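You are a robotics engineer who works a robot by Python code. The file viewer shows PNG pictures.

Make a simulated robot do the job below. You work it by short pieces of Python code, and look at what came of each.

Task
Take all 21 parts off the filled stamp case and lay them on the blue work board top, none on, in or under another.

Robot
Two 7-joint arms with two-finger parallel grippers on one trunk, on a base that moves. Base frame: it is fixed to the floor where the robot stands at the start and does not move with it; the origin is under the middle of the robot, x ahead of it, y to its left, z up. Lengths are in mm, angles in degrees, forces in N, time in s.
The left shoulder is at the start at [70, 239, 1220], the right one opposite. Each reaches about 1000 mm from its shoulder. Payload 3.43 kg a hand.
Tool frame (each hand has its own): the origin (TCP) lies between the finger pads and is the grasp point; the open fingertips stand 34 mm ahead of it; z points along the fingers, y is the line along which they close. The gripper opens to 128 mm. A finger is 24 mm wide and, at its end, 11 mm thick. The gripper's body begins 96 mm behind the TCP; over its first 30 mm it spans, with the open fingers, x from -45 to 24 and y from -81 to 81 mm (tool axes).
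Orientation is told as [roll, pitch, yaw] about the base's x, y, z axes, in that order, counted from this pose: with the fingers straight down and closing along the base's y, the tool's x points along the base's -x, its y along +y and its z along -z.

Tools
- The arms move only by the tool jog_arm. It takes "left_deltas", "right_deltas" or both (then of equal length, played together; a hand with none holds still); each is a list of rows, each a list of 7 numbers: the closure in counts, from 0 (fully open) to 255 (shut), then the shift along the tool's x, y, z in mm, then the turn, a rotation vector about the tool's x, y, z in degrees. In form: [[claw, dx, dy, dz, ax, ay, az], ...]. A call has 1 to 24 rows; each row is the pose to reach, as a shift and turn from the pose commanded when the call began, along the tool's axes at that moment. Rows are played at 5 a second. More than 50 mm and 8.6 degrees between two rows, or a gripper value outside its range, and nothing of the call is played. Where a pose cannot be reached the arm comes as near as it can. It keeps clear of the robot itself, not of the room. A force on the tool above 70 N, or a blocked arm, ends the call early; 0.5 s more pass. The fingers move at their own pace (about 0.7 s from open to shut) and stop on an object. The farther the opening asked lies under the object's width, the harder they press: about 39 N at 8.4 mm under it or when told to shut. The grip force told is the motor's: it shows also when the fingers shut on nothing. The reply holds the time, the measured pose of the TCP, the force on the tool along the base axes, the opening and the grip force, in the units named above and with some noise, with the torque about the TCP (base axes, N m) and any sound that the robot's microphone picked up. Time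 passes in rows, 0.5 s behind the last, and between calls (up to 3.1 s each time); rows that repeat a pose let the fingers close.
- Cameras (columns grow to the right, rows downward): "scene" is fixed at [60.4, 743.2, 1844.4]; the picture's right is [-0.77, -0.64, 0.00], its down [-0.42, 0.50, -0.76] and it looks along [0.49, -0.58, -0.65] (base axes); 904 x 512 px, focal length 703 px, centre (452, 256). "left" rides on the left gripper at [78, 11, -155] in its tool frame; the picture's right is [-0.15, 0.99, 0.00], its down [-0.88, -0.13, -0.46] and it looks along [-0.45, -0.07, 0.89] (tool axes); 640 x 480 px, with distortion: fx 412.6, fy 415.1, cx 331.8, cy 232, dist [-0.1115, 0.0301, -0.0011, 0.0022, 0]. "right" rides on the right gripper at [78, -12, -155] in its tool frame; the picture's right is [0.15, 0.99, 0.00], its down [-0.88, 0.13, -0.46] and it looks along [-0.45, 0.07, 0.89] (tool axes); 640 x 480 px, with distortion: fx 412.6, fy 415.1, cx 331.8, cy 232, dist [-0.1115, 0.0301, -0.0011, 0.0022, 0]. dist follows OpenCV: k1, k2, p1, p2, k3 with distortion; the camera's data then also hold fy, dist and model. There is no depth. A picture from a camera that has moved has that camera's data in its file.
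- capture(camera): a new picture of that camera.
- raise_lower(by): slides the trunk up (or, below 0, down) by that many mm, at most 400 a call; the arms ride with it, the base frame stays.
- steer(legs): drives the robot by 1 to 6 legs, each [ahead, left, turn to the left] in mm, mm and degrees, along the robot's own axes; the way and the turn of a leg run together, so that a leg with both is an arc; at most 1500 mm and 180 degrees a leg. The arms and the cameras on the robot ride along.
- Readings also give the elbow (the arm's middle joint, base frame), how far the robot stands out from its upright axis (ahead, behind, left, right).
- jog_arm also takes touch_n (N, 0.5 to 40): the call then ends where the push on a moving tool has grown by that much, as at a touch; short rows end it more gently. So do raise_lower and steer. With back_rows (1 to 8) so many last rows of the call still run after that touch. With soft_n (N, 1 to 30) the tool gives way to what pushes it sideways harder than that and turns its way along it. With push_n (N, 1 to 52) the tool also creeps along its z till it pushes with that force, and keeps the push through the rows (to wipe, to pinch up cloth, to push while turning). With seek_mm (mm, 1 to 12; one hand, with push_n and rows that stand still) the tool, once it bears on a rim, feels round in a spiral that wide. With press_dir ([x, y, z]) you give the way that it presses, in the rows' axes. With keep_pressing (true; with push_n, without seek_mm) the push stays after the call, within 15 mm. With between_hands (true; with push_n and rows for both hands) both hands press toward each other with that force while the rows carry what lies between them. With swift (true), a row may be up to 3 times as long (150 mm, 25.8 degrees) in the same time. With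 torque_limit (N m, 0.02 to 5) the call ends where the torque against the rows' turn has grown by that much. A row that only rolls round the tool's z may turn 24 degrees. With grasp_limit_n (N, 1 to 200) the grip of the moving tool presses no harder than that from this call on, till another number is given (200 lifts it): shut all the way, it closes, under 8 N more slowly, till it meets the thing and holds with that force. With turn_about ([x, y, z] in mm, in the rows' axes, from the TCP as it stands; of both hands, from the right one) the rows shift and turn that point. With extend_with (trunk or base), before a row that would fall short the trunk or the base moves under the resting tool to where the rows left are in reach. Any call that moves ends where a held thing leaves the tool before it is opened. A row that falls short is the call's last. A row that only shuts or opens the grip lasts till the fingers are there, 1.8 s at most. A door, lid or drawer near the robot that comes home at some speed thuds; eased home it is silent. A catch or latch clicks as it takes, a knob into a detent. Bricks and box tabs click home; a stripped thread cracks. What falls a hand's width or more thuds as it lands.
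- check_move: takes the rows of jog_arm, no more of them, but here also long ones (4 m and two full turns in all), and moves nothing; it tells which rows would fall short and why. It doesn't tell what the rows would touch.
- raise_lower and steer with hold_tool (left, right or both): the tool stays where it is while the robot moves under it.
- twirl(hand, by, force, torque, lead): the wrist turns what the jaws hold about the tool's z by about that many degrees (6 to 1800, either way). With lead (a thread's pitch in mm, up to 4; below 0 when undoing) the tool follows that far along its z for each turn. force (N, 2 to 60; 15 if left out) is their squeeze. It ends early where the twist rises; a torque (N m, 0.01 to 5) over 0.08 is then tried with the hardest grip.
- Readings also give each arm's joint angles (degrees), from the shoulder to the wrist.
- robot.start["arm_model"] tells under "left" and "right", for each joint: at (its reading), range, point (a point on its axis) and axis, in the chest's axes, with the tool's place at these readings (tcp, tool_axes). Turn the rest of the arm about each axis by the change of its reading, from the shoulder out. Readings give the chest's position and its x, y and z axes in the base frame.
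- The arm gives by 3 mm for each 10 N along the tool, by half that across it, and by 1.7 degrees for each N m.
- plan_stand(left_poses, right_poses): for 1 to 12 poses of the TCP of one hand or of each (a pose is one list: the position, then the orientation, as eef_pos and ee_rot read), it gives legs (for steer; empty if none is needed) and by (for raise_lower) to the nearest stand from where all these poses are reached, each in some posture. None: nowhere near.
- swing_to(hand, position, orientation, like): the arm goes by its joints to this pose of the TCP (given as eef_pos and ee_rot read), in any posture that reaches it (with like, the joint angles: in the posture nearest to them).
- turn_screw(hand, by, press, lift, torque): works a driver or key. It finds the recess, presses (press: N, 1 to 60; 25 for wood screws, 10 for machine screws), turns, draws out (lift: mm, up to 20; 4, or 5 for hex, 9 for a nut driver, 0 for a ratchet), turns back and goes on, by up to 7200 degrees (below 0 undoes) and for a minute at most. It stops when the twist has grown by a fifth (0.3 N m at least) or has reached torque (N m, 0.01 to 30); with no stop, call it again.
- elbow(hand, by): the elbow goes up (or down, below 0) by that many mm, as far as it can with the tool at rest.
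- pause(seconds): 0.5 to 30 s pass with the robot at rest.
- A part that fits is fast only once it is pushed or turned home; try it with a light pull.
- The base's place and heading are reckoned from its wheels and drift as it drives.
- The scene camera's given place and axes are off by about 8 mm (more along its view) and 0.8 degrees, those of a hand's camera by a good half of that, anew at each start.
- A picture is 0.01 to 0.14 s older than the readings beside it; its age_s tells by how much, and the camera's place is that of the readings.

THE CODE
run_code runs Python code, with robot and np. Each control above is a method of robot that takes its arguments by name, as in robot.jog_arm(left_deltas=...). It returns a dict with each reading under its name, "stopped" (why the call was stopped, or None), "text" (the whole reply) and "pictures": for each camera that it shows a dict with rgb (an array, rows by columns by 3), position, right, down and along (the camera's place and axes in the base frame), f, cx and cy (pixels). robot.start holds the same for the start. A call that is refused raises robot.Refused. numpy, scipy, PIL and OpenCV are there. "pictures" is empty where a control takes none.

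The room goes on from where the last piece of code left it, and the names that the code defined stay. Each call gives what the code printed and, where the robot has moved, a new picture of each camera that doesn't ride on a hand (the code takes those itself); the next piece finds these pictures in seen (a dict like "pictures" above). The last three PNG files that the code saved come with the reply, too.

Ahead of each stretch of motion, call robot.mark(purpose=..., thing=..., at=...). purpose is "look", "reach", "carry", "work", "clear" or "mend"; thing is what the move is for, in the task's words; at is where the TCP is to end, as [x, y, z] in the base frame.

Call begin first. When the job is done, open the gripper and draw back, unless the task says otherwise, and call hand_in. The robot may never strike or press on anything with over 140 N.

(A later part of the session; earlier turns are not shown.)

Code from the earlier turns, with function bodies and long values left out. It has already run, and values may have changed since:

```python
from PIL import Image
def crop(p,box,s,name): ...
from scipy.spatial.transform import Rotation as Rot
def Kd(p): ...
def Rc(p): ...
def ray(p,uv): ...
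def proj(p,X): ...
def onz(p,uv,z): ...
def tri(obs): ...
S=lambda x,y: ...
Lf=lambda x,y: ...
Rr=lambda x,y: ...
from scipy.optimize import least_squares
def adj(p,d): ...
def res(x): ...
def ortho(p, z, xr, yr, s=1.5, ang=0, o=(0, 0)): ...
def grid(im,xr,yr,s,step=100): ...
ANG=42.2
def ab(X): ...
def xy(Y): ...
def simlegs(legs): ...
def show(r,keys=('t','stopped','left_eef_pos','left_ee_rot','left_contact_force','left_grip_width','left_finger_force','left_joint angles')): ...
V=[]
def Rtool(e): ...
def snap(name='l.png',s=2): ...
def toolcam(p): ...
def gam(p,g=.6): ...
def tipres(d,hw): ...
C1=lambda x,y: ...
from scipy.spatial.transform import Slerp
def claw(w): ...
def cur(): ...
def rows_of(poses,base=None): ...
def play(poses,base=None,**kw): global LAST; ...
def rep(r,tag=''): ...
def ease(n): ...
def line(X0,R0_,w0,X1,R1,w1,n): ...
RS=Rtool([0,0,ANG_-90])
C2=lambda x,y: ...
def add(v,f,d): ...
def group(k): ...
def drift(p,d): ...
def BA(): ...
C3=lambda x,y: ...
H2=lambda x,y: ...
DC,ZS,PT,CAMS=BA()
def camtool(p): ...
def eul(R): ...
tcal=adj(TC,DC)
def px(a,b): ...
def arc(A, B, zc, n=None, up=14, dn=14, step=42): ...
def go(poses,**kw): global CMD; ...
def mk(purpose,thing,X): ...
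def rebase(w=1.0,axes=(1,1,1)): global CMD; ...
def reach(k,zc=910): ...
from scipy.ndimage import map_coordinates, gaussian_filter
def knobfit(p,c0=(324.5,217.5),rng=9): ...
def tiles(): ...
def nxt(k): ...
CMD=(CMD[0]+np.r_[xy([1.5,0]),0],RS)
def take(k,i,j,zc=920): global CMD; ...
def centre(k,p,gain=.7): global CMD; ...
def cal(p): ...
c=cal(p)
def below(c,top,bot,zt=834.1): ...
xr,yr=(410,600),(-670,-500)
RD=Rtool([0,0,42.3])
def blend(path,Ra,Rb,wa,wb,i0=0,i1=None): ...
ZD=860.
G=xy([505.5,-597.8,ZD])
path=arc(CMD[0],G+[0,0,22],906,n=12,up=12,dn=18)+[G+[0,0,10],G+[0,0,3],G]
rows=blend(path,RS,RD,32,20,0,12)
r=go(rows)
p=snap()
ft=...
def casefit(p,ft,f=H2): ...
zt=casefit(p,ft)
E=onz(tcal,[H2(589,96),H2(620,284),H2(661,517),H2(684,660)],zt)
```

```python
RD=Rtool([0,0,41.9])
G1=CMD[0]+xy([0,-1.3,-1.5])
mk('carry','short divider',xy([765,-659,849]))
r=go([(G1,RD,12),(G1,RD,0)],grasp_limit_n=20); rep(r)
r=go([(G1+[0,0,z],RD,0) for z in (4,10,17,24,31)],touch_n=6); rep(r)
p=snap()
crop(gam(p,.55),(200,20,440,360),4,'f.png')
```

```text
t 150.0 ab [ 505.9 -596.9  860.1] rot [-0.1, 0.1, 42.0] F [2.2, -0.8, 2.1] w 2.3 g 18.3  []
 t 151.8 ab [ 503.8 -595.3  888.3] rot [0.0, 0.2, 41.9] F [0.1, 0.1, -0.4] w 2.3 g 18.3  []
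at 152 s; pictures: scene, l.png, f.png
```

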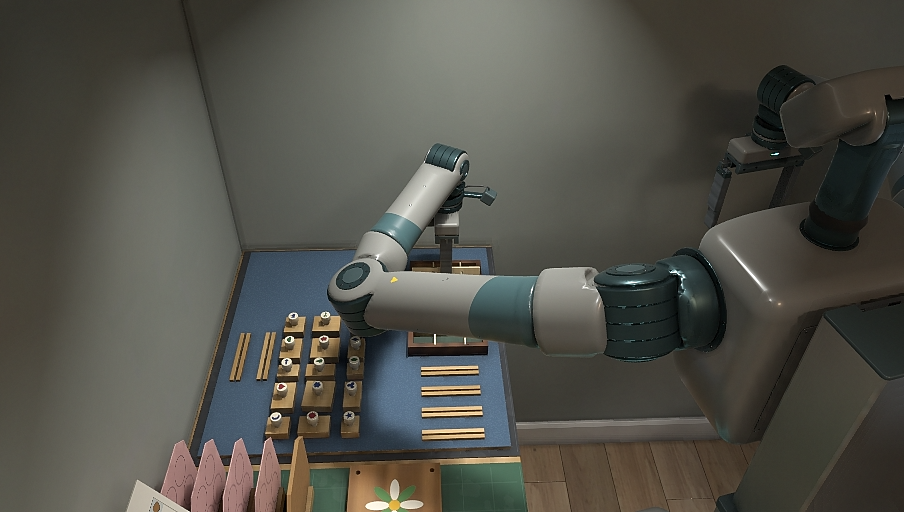

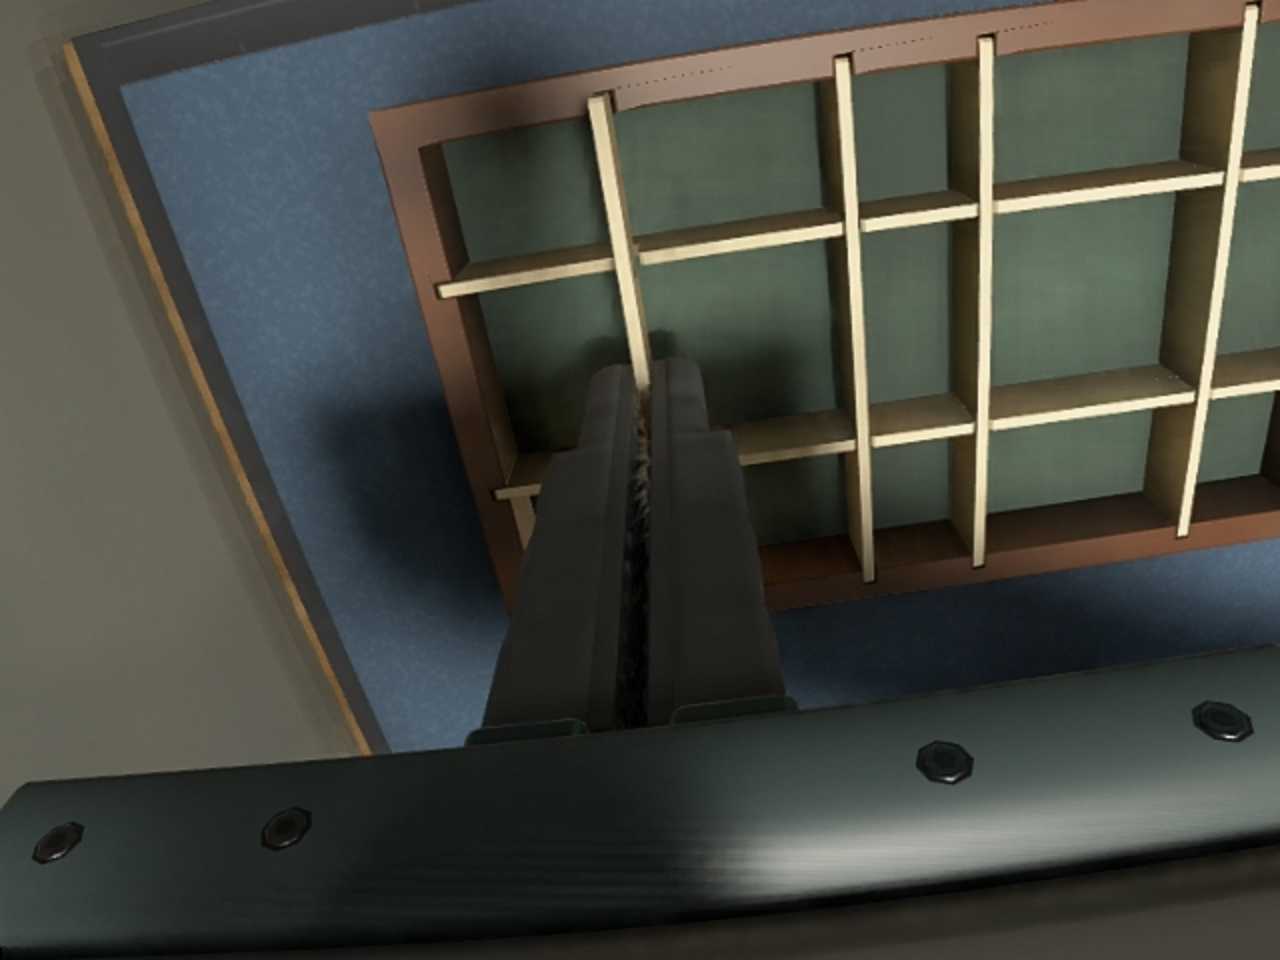

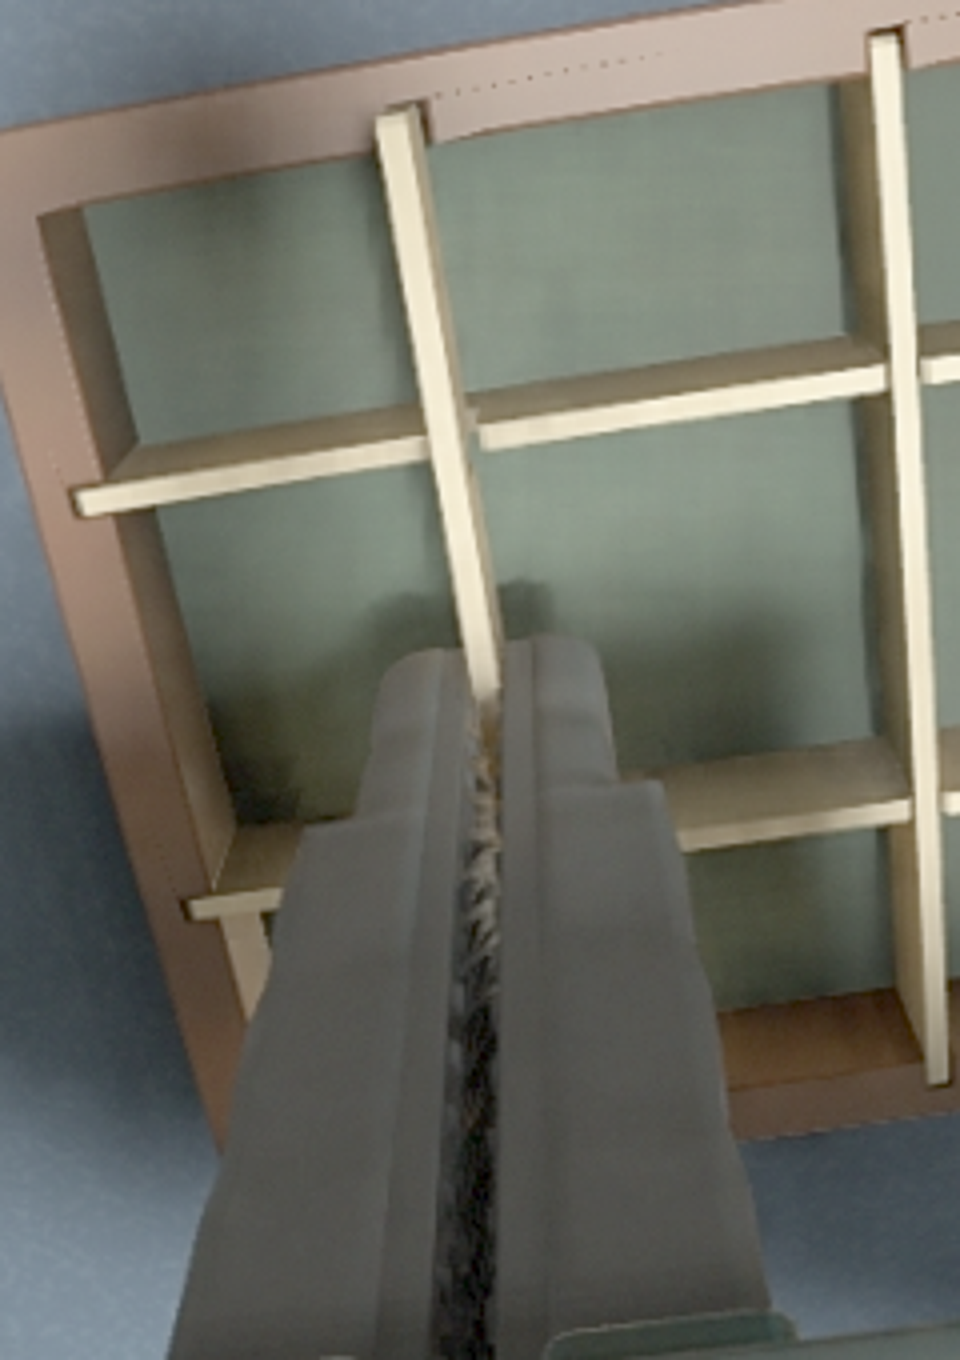

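```python
def lean(R,deg): return R@Rot.from_euler('x',deg,degrees=True).as_matrix()
RL=lean(Rtool([0,0,42.2]),30); print('tool z in ab',ab(RL[:,2]))
ZL=848.0
def carry_strip(D,Rend,zc=895):
    global CMD
    path=arc(CMD[0],D+[0,0,6],zc,up=8,dn=18,step=38)
    r=go(blend(path,CMD[1],Rend,0,0,0,len(path)-2)); rep(r,'over'); print(r['left_joint angles'],ab(r['left_elbow']))
    assert not r['stopped'] and 1.5<r['left_grip_width']<4 and abs(r['left_contact_force'][2])<4
    r=go([(D+[0,0,6-z],Rend,0) for z in (3,6,8,10,12)],touch_n=2.5); rep(r,'down')
    CMD=(np.r_[D[:2],r['left_eef_pos'][2]],Rend)
    return r
D=xy([765,-682+22.75,ZL])
print(robot.check_move(left_deltas=rows_of([(D,RL,0)],CMD))['text'])
r=carry_strip(D,RL)
p=snap()
```

```text
tool z in ab [ 0.   -0.5  -0.87]
every row is in reach
over t 155.0 ab [ 764.2 -655.6  855.3] rot [-30.2, 0.1, 42.2] F [-0.4, -0.2, 0.4] w 2.3 g 18.4  []
[49.1, 59.6, -46.3, 69.7, 76.0, -59.9, 77.0] [ 666.09 -208.06 1076.3 ]
down t 156.3 ab [ 765.9 -655.9  850.1] rot [-30.2, 0.1, 42.2] F [-0.1, -1.2, 0.1] w 2.3 g 19.2 STOP stopped in row 4 (left hand): the force on the tool changed by as much as was asked; the commanded pose now lies on the row's line, as far along as the tool got []
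at 156 s; pictures: scene, l.png
```

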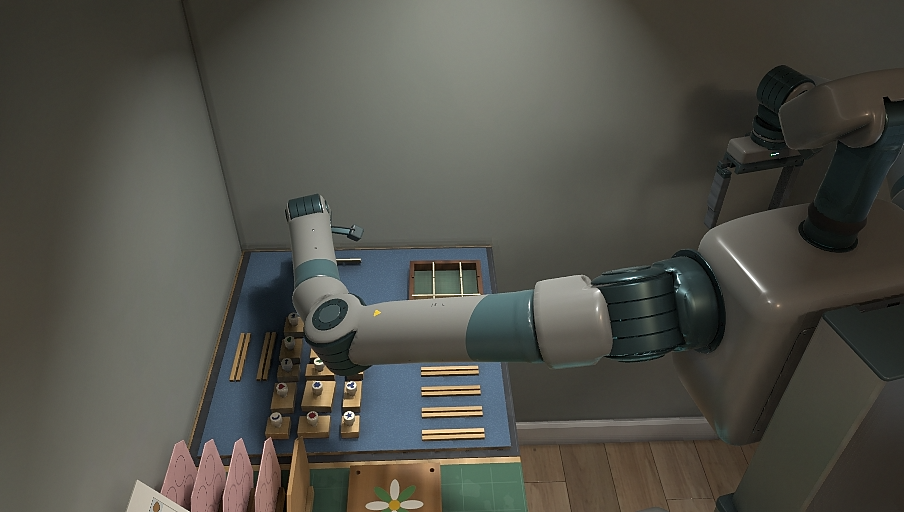

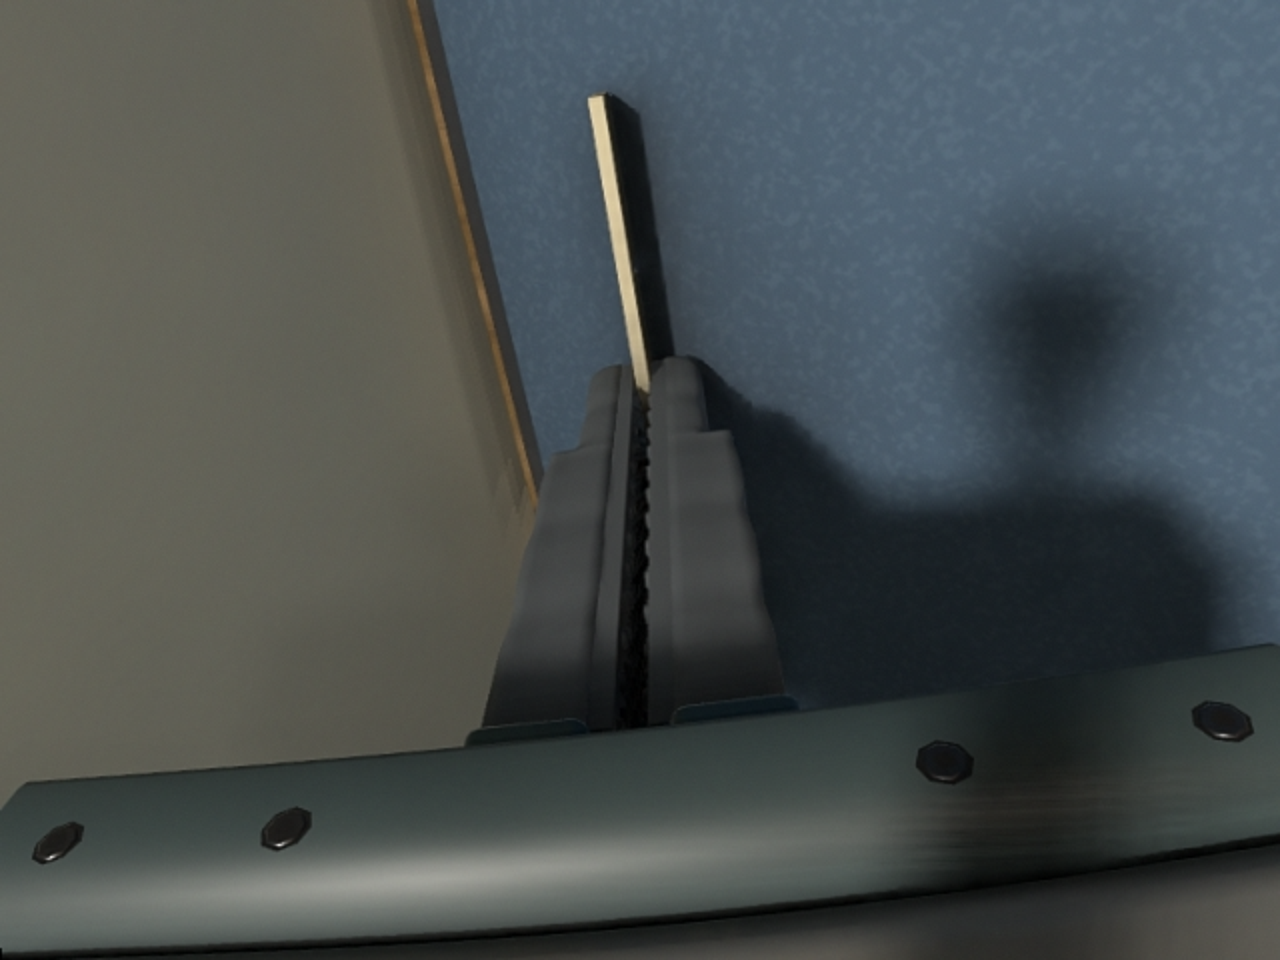

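```python
def lay(side):
    X0,R=CMD; s=np.r_[xy(side),0]
    mk('clear','divider',X0+20*s+[0,0,22])
    r=go([(X0,R,11),(X0+4*s+[0,0,.5],R,11),(X0+9*s+[0,0,2],R,12),(X0+15*s+[0,0,8],R,15),(X0+20*s+[0,0,22],R,19)]); rep(r,'laid')
    assert not r['stopped']
lay([0,1.])
p=snap()
```

```text
laid t 158.0 ab [ 765.7 -634.1  870.5] rot [-30.0, 0.2, 42.3] F [-0.2, 0.4, 0.0] w 19.3 g 0.0  []
at 158 s; pictures: scene, l.png
```

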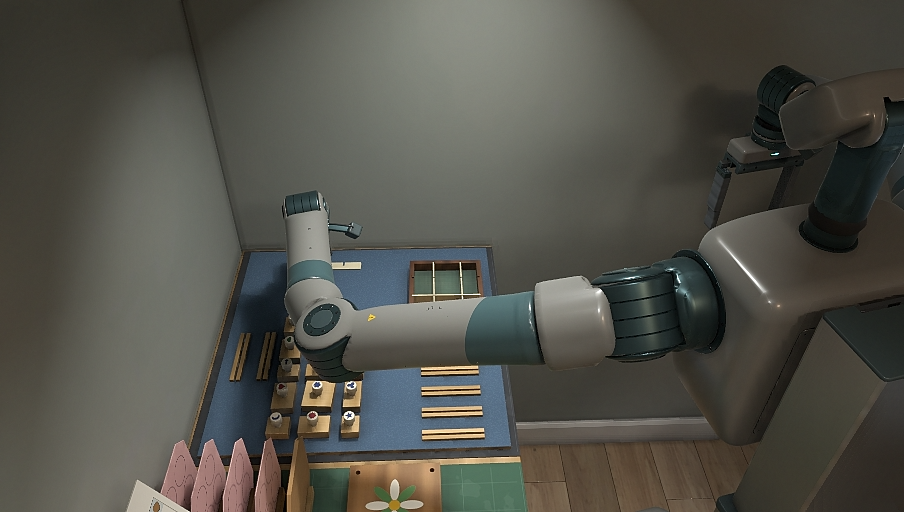

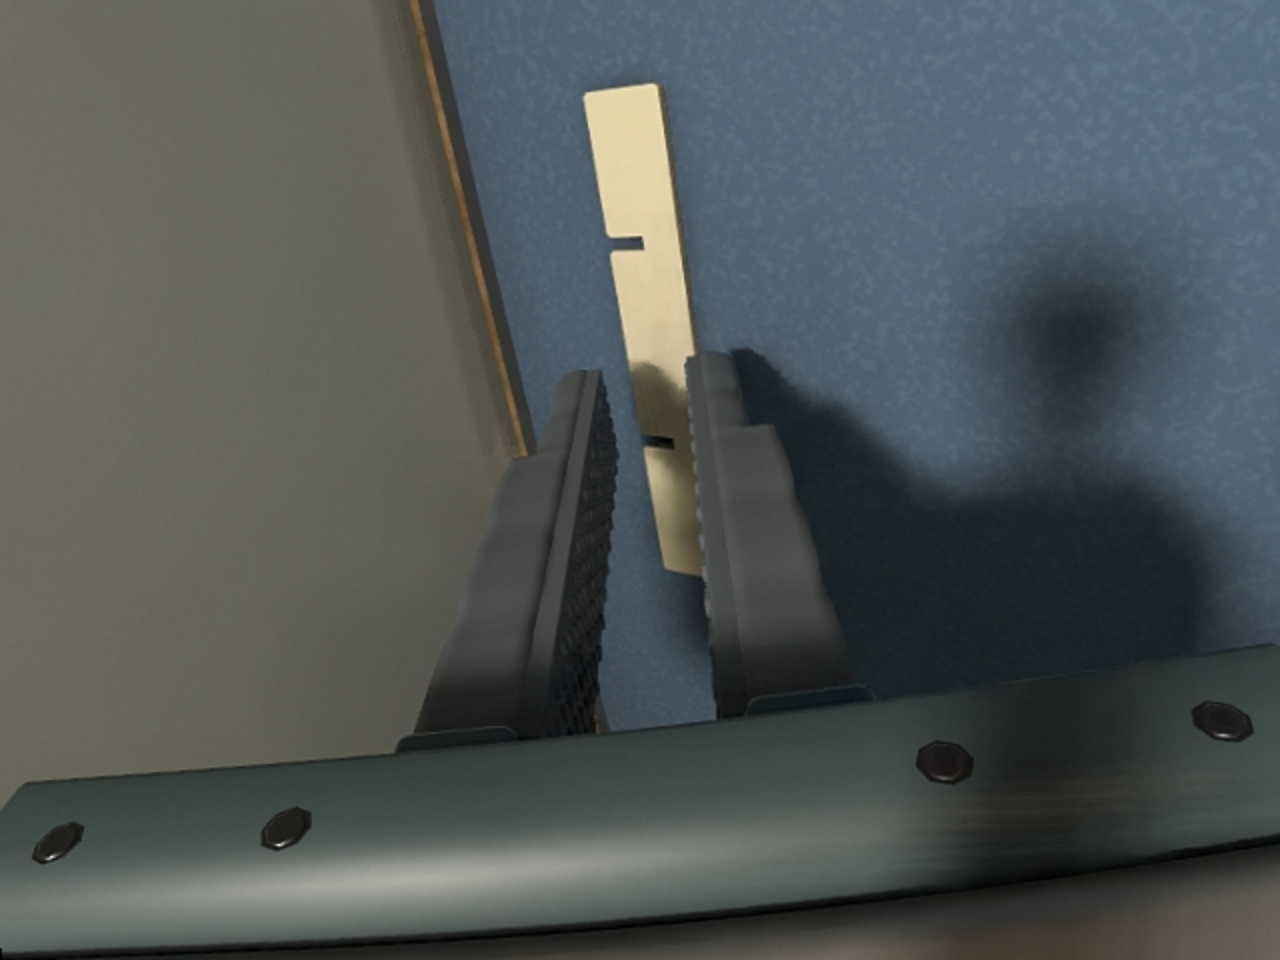

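```python
print(ab(onz(cal(p),[H2(584,93),H2(658,83),H2(665,570)],811.5)))
def stripfit(p,zt,xs=np.r_[np.arange(18,29,2),np.arange(38,68,2)]):
    ys=np.arange(-7,7.01,.1); out=[]
    g=p['rgb'].astype(float)[...,:2].mean(-1)
    for x_ in xs:
        uv=proj(tcal,np.c_[np.full_like(ys,x_),ys,np.full_like(ys,zt)]); v=map_coordinates(g,[uv[:,1],uv[:,0]],order=1)
        box=np.convolve(v,np.ones(29)/29,'same'); out.append((x_,ys[box.argmax()]))
    out=np.array(out); co=np.polyfit(out[:,0],out[:,1],1); e=out[:,1]-np.polyval(co,out[:,0]); m=abs(e)<max(.3,2*np.median(abs(e)))
    co=np.polyfit(out[m,0],out[m,1],1); return co[1],np.degrees(co[0]),np.median(abs(e))
print(stripfit(V[-4],27.6),stripfit(V[-3],26.3,np.arange(20,68,2)))
def reach_strip(G,R,name,w=19,zc=890):
    path=arc(CMD[0],G+[0,0,22],zc,up=10,dn=8,step=36)
    rows=blend(path,CMD[1],R,w,w,0,len(path)-1)+[(G+[0,0,z],R,w) for z in (10,3,0)]
    mk('reach',name,G); r=go(rows); rep(r,'at'); assert not r['stopped']; print(r['left_joint angles'],ab(r['left_elbow']))
    return snap()
G=xy([505.5,-544.5,858.8])
p=reach_strip(G,RD,'short divider')
print(stripfit(p,26.3))
```

```text
[[ 693.98 -676.25  811.5 ]
 [ 694.22 -654.42  811.5 ]
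 [ 838.42 -677.23  811.5 ]]
(np.float64(-1.6073142630115398), np.float64(0.20931056520571656), np.float64(0.034251092570519504)) (np.float64(0.009115942028960662), np.float64(0.21548195338615672), np.float64(0.028355072463768116))
at t 161.4 ab [ 505.7 -540.9  858.2] rot [-0.3, -0.2, 42.2] F [-0.3, 0.2, 0.3] w 19.3 g 0.1  []
[51.7, 55.9, -56.2, 109.2, 70.4, -96.9, 122.0] [ 653.08 -238.64 1064.8 ]
(np.float64(0.7207111640841998), np.float64(0.2974053871030666), np.float64(0.0321533571712358))
at 161 s; pictures: scene, l.png
```

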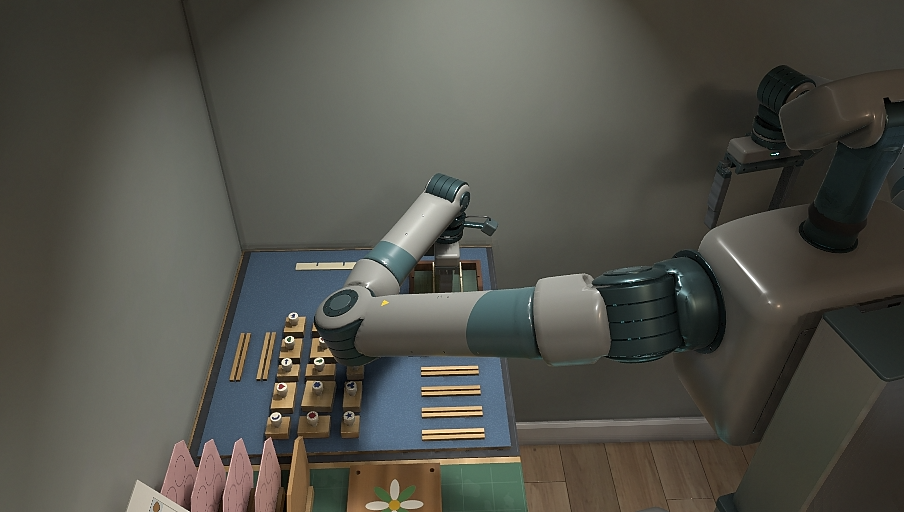

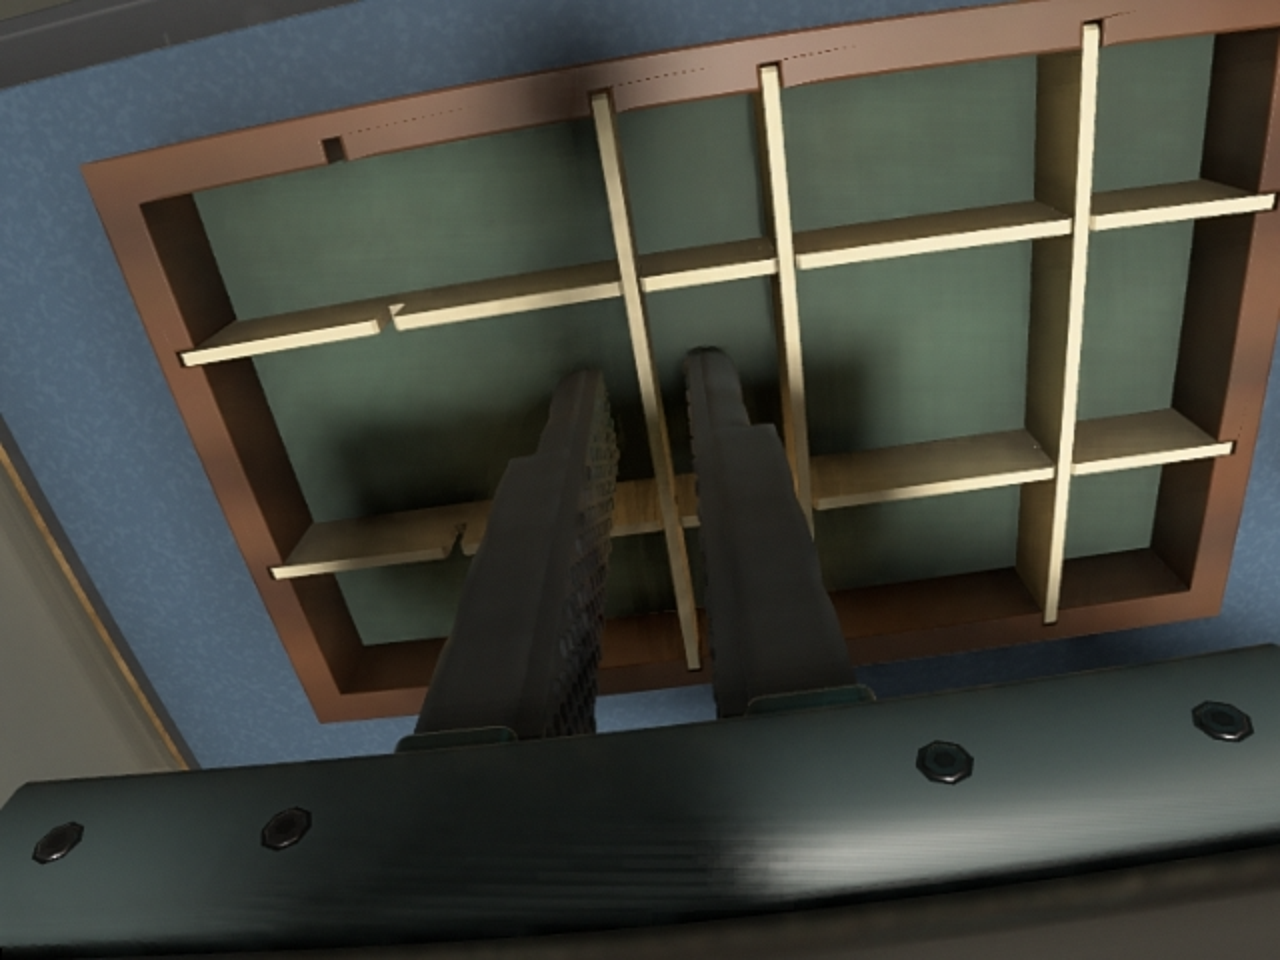

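```python
def pull(p,D,name,zt=26.3,dz=0.,xs=None):
    global CMD
    o,ang,e=stripfit(p,zt) if xs is None else stripfit(p,zt,xs); print('strip',round(o,2),round(ang-.21,2),round(e,2)); assert abs(o)<5 and abs(ang)<1.5 and e<.2
    R=CMD[1]@Rot.from_euler('z',ang-.21,degrees=True).as_matrix(); G1=CMD[0]+CMD[1]@[0,o,0]+[0,0,dz]
    mk('carry',name,D)
    r=go([(G1,R,10),(G1,R,0)]+[(G1+[0,0,z],R,0) for z in (4,10,17,24,31)]); rep(r,'up')
    assert not r['stopped'] and 1.5<r['left_grip_width']<4 and np.abs(r['left_contact_force']).max()<2
    return snap(),G1
D=xy([765,-643+22.75,ZL])
p,G1=pull(p,D,'short divider',25.5,.7)
```

```text
strip 0.76 0.08 0.03
up t 163.9 ab [ 504.3 -539.4  889.8] rot [-0.2, -0.1, 42.2] F [-0.4, -0.2, 0.1] w 2.2 g 20.4  []
at 164 s; pictures: scene, l.png
```

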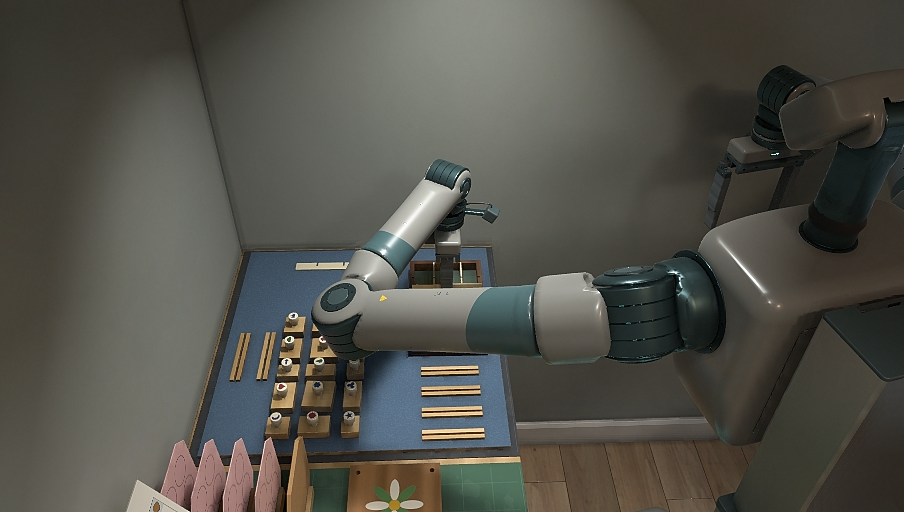

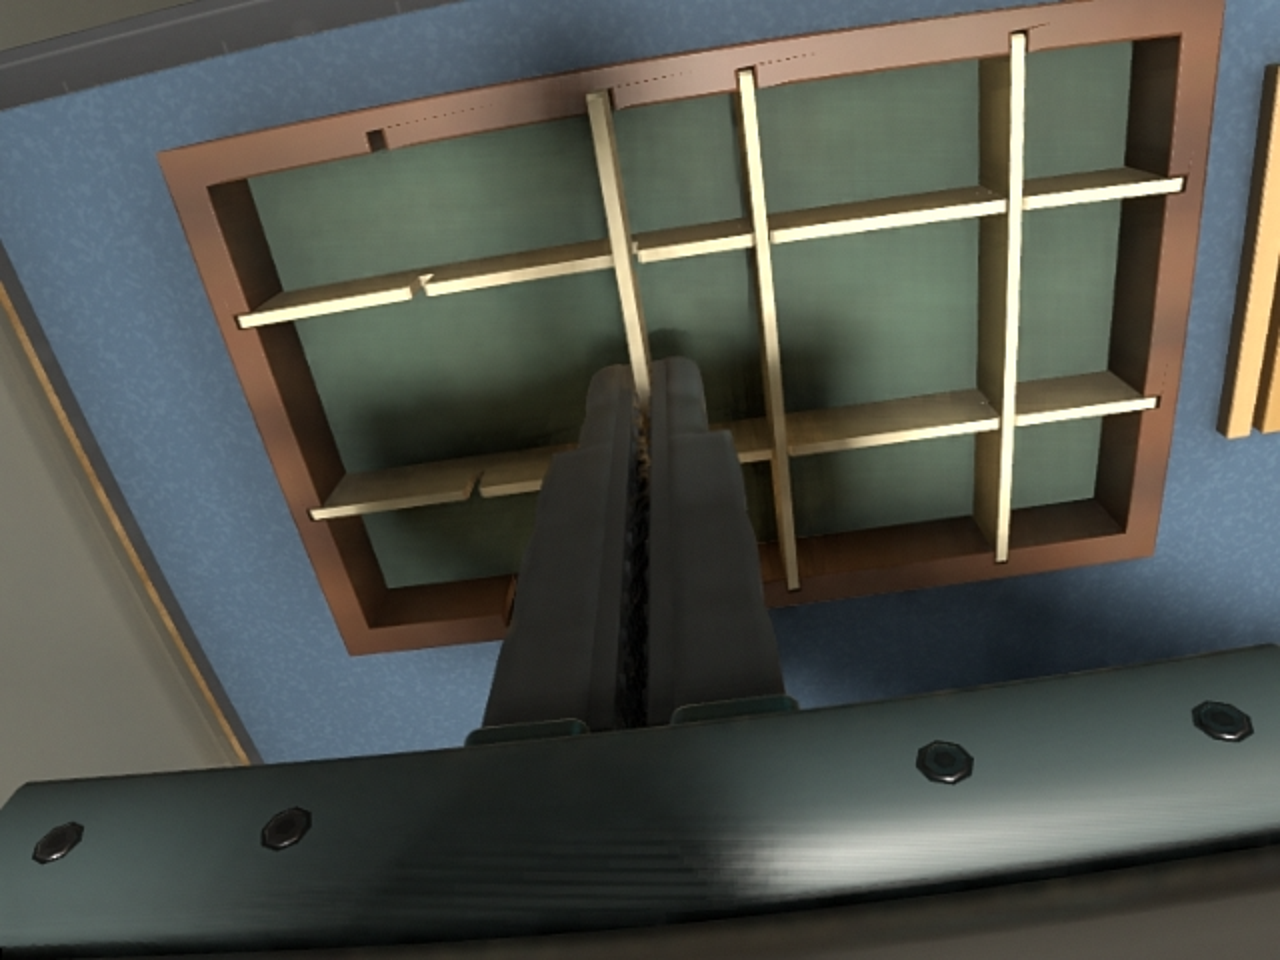

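```python
def put(D,R,side):
    r=carry_strip(D,R); assert r['stopped'] and 'force on the tool changed' in r['stopped']
    lay(side); q=snap('f.png',1); return q
q=put(D,RL,[0,1.])
G=xy([505.5,ab(G1)[1]+33.2,859.3])
p=reach_strip(G,RD,'short divider',w=18)
D=xy([765,-604+22.75,ZL])
p,G1=pull(p,D,'short divider')
```

```text
over t 166.5 ab [ 767.5 -619.   851.1] rot [-30.2, 0.0, 42.4] F [0.2, 0.2, 0.4] w 2.2 g 20.0  []
[44.5, 64.9, -45.7, 76.2, 77.8, -57.4, 79.3] [ 681.   -168.25 1083.4 ]
down t 167.8 ab [ 766.1 -616.1  846.4] rot [-30.1, -0.1, 42.4] F [-0.9, -0.6, -0.7] w 2.7 g 20.8 STOP stopped in row 4 (left hand): the force on the tool changed by as much as was asked; the commanded pose now lies on the row's line, as far along as the tool got []
laid t 169.7 ab [ 765.4 -598.9  868.9] rot [-30.0, 0.1, 42.5] F [0.1, -1.2, -0.2] w 19.4 g 0.0  []
at t 172.7 ab [ 504.4 -509.9  860.3] rot [-0.2, -0.1, 42.2] F [-0.5, -0.6, -1.3] w 17.9 g 0.1  []
[48.9, 59.2, -54.8, 114.6, 71.0, -96.4, 124.1] [ 666.19 -211.52 1071.4 ]
strip 2.44 0.2 0.04
up t 175.1 ab [ 506.8 -505.7  890.6] rot [0.0, 0.1, 42.0] F [-0.9, 0.3, 0.4] w 2.3 g 20.0  []
at 175 s; pictures: scene, f.png, l.png
```

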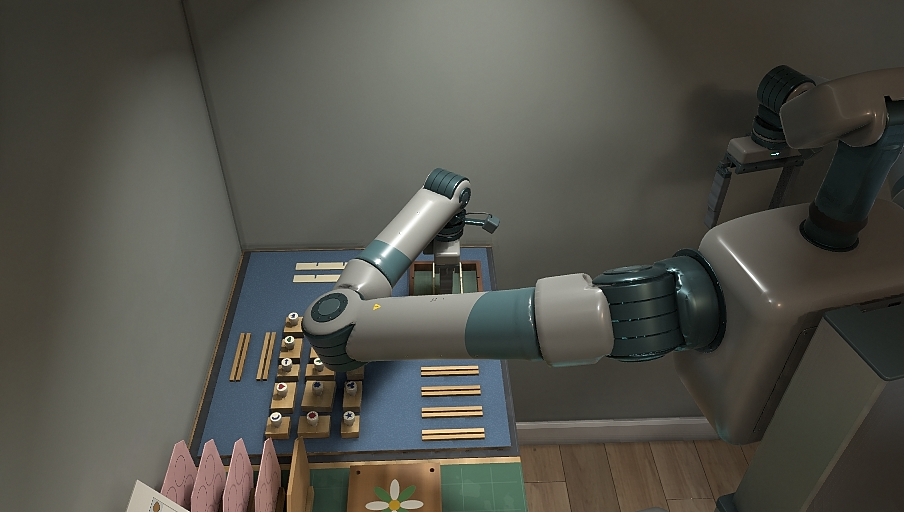

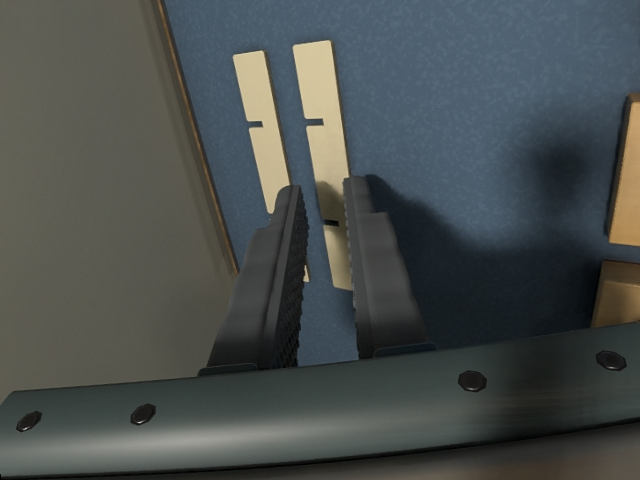

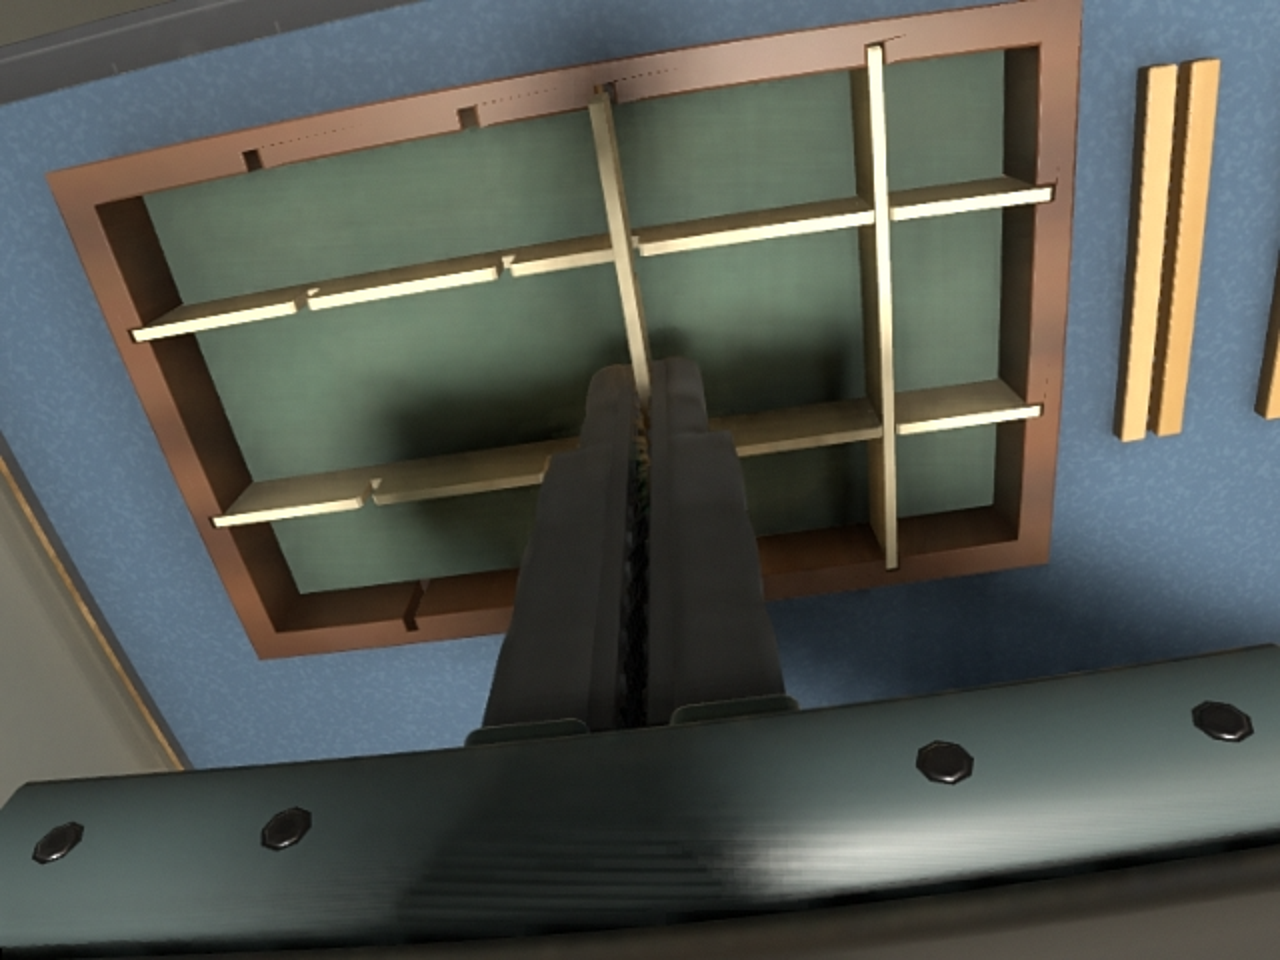

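```python
q=put(D,RL,[0,1.])
G=xy([505.5,ab(G1)[1]+62.3,859.3])
p=reach_strip(G,RD,'short divider',w=18)
D=xy([765,-565+22.75,ZL])
p,G1=pull(p,D,'short divider')
```

```text
over t 177.6 ab [ 766.8 -578.4  854.6] rot [-30.2, 0.2, 42.3] F [-0.3, -0.7, 0.1] w 2.3 g 21.2  []
[39.8, 70.8, -45.1, 82.5, 80.5, -54.6, 80.8] [ 690.32 -128.78 1101.5 ]
down t 179.0 ab [ 765.9 -577.6  848.6] rot [-30.1, 0.2, 42.3] F [0.6, 0.1, 0.8] w 2.3 g 21.1 STOP stopped in row 5 (left hand): the force on the tool changed by as much as was asked; the commanded pose now lies on the row's line, as far along as the tool got []
laid t 180.6 ab [ 765.5 -557.9  871.3] rot [-30.1, 0.3, 42.3] F [0.0, -0.3, -1.0] w 19.2 g 0.0  []
at t 183.5 ab [ 507.4 -441.3  859.6] rot [-0.4, -0.1, 42.2] F [-0.7, 0.5, -0.6] w 19.2 g 0.1  []
[43.4, 68.0, -53.0, 125.0, 72.3, -92.7, 127.3] [ 685.9  -151.23 1089.6 ]
strip -0.58 0.4 0.03
up t 186.0 ab [ 506.4 -444.5  891.4] rot [-0.3, 0.1, 41.7] F [0.2, 0.3, 0.1] w 2.2 g 20.3  []
at 186 s; pictures: scene, f.png, l.png
```

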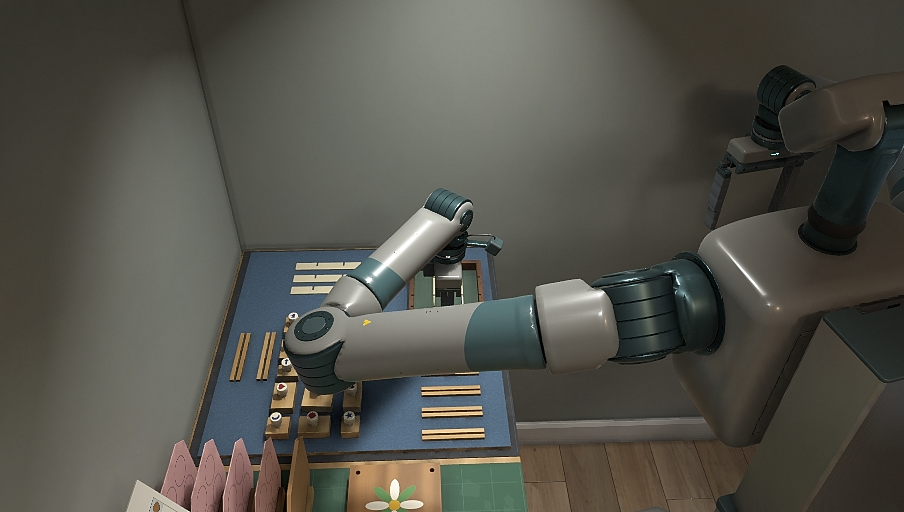

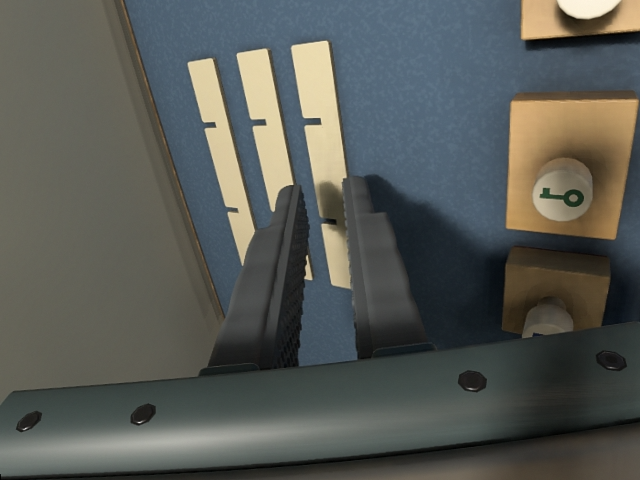

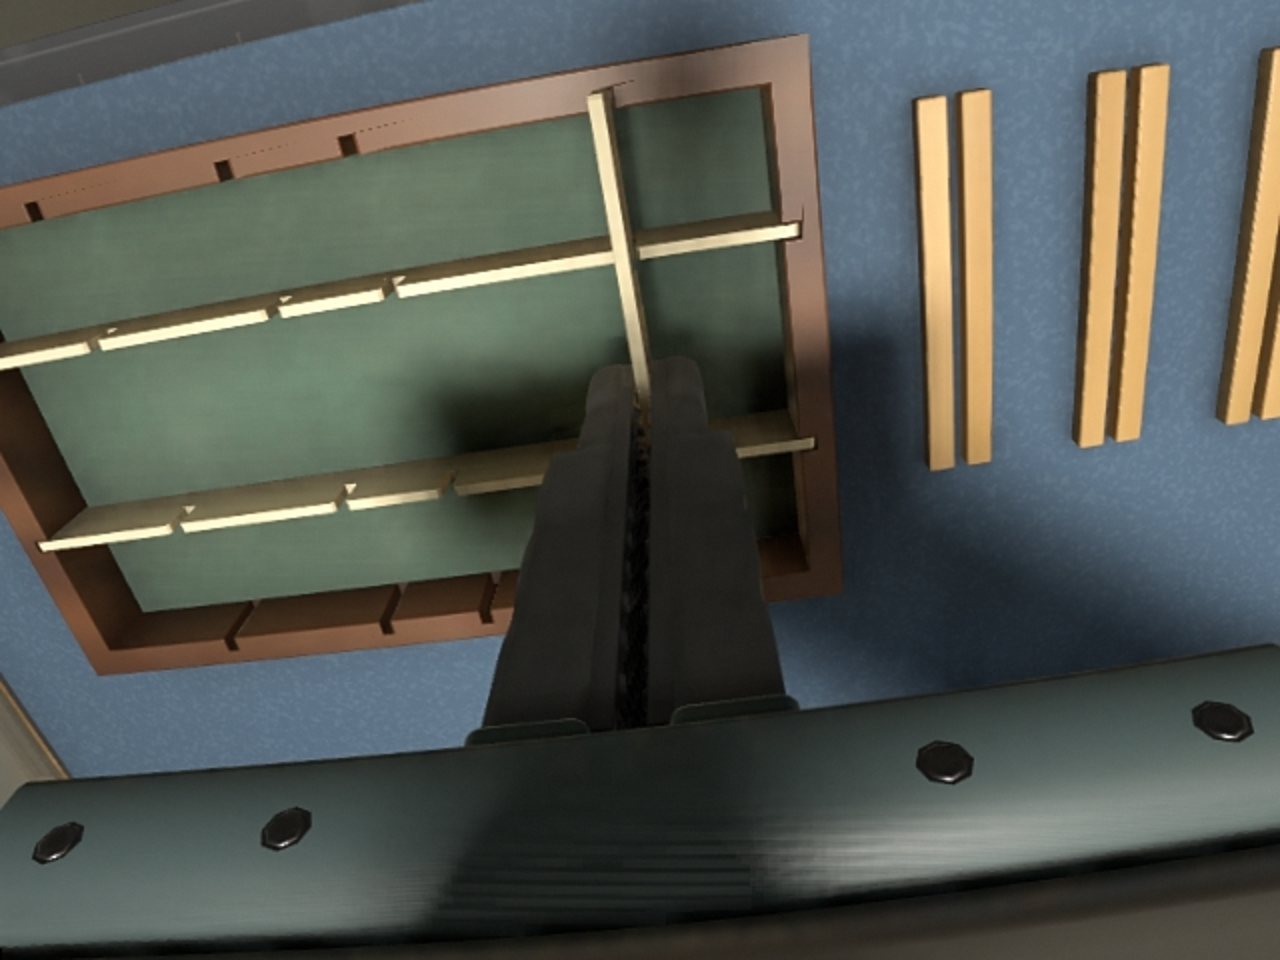

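```python
c=cal(p); E=ab(onz(c,[H2(815,442),H2(40,547),H2(799,230),H2(283,311),H2(388,294)],833.6)); print(E,ab(camtool(p)[0]),ab(CMD[0]))
def put(D,R,side,zc=895):
    r=carry_strip(D,R,zc); assert r['stopped'] and 'force on the tool changed' in r['stopped']
    lay(side); q=snap('f.png',1); return q
q=put(D,RL,[0,1.],zc=908)
RG=Rtool([0,0,-47.9])
G=xy([532.0,-527.5,859.3])
path=arc(CMD[0],G+[0,0,22],908,n=13,up=16,dn=14)
rows=blend(path,CMD[1],RG,19,20,0,13)+[(G+[0,0,z],RG,20) for z in (10,3,0)]
for X,R,w in rows: print(ab(X),ab(X+R@[0,0,34]),eul(R))
print(robot.check_move(left_deltas=rows_of(rows,CMD))['text'])
```

```text
[[ 533.28 -400.73  833.6 ]
 [ 531.82 -646.41  833.6 ]
 [ 474.4  -400.08  833.6 ]
 [ 472.94 -536.8   833.6 ]
 [ 473.5  -507.05  833.6 ]] [ 506.31 -442.52  890.76] [ 505.5  -446.38  890.3 ]
over t 188.9 ab [ 767.7 -536.4  854.7] rot [-30.3, 0.0, 42.0] F [0.2, -0.5, 0.6] w 2.2 g 20.2  []
[36.5, 77.5, -47.6, 88.2, 84.4, -49.2, 81.7] [ 692.1   -92.73 1127.8 ]
down t 190.2 ab [ 765.5 -537.   848. ] rot [-30.3, 0.0, 42.0] F [-0.4, -0.6, 0.1] w 2.2 g 20.0 STOP stopped in row 4 (left hand): the force on the tool changed by as much as was asked; the commanded pose now lies on the row's line, as far along as the tool got []
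laid t 192.7 ab [ 764.5 -517.6  869.1] rot [-30.3, 0.1, 42.0] F [0.5, -0.1, 0.1] w 18.9 g 0.0  []
[ 765.   -522.25  880.36] [ 763.99 -538.25  850.38] [-28.09  -1.7   35.41]
[ 765.   -522.25  891.41] [ 763.13 -537.13  860.89] [-25.99  -3.16  28.57]
[ 756.03 -522.45  902.05] [ 753.44 -536.09  871.02] [-23.73  -4.36  21.66]
[ 732.2  -522.99  907.71] [ 729.07 -535.3   876.17] [-21.33  -5.28  14.7 ]
[ 703.82 -523.63  908.  ] [ 700.32 -534.55  875.99] [-18.84  -5.9    7.7 ]
[ 674.96 -524.28  908.  ] [ 671.28 -533.76  875.56] [-16.29  -6.21   0.67]
[ 645.96 -524.93  908.  ] [ 642.28 -532.95  875.16] [-13.71  -6.21  -6.37]
[ 617.11 -525.58  908.  ] [ 613.61 -532.13  874.82] [-11.16  -5.9  -13.4 ]
[ 588.68 -526.22  908.  ] [ 585.55 -531.33  874.53] [ -8.67  -5.28 -20.4 ]
[ 561.01 -526.85  907.77] [ 558.42 -530.55  874.07] [ -6.27  -4.36 -27.36]
[ 538.5  -527.35  902.07] [ 536.62 -529.73  868.21] [ -4.01  -3.16 -34.27]
[ 532.   -527.5   891.66] [ 530.99 -528.63  857.7 ] [ -1.91  -1.7  -41.11]
[ 532.  -527.5  881.3] [ 532.  -527.5  847.3] [ -0.    0.  -47.9]
[ 532.  -527.5  869.3] [ 532.  -527.5  835.3] [  0.    0.  -47.9]
[ 532.  -527.5  862.3] [ 532.  -527.5  828.3] [  0.    0.  -47.9]
[ 532.  -527.5  859.3] [ 532.  -527.5  825.3] [  0.    0.  -47.9]
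every row is in reach
at 193 s; pictures: scene, f.png
```

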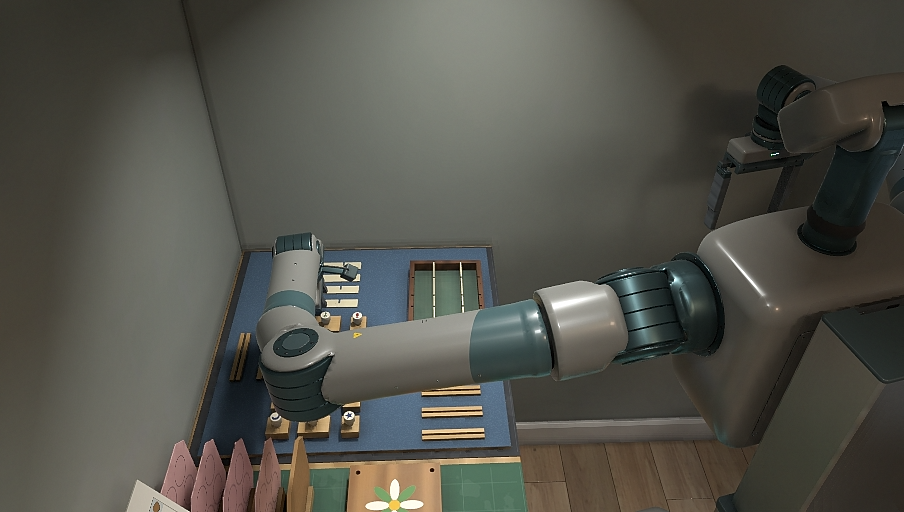

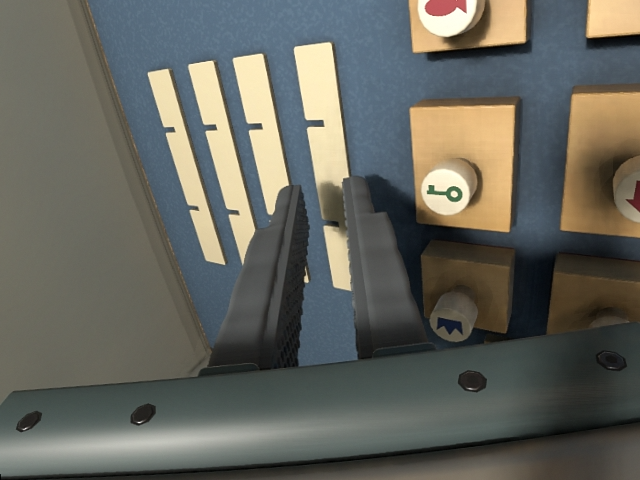

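```python
mk('reach','long divider',G)
r=go(rows); rep(r); print(r['left_joint angles'],ab(r['left_elbow']))
p=snap()
XL=np.r_[np.arange(22,74,2)]
print(stripfit(p,26.3,XL))
```

```text
t 196.6 ab [ 531.2 -524.5  858.5] rot [-0.1, -0.3, -47.9] F [-1.1, 0.1, 0.3] w 19.9 g 0.0  []
[52.5, 60.2, -57.4, 109.6, 72.7, -94.5, 29.7] [ 671.83 -211.1  1080.5 ]
(np.float64(-0.9857777777777995), np.float64(0.6062579063008181), np.float64(0.028837606837606722))
at 197 s; pictures: scene, l.png
```

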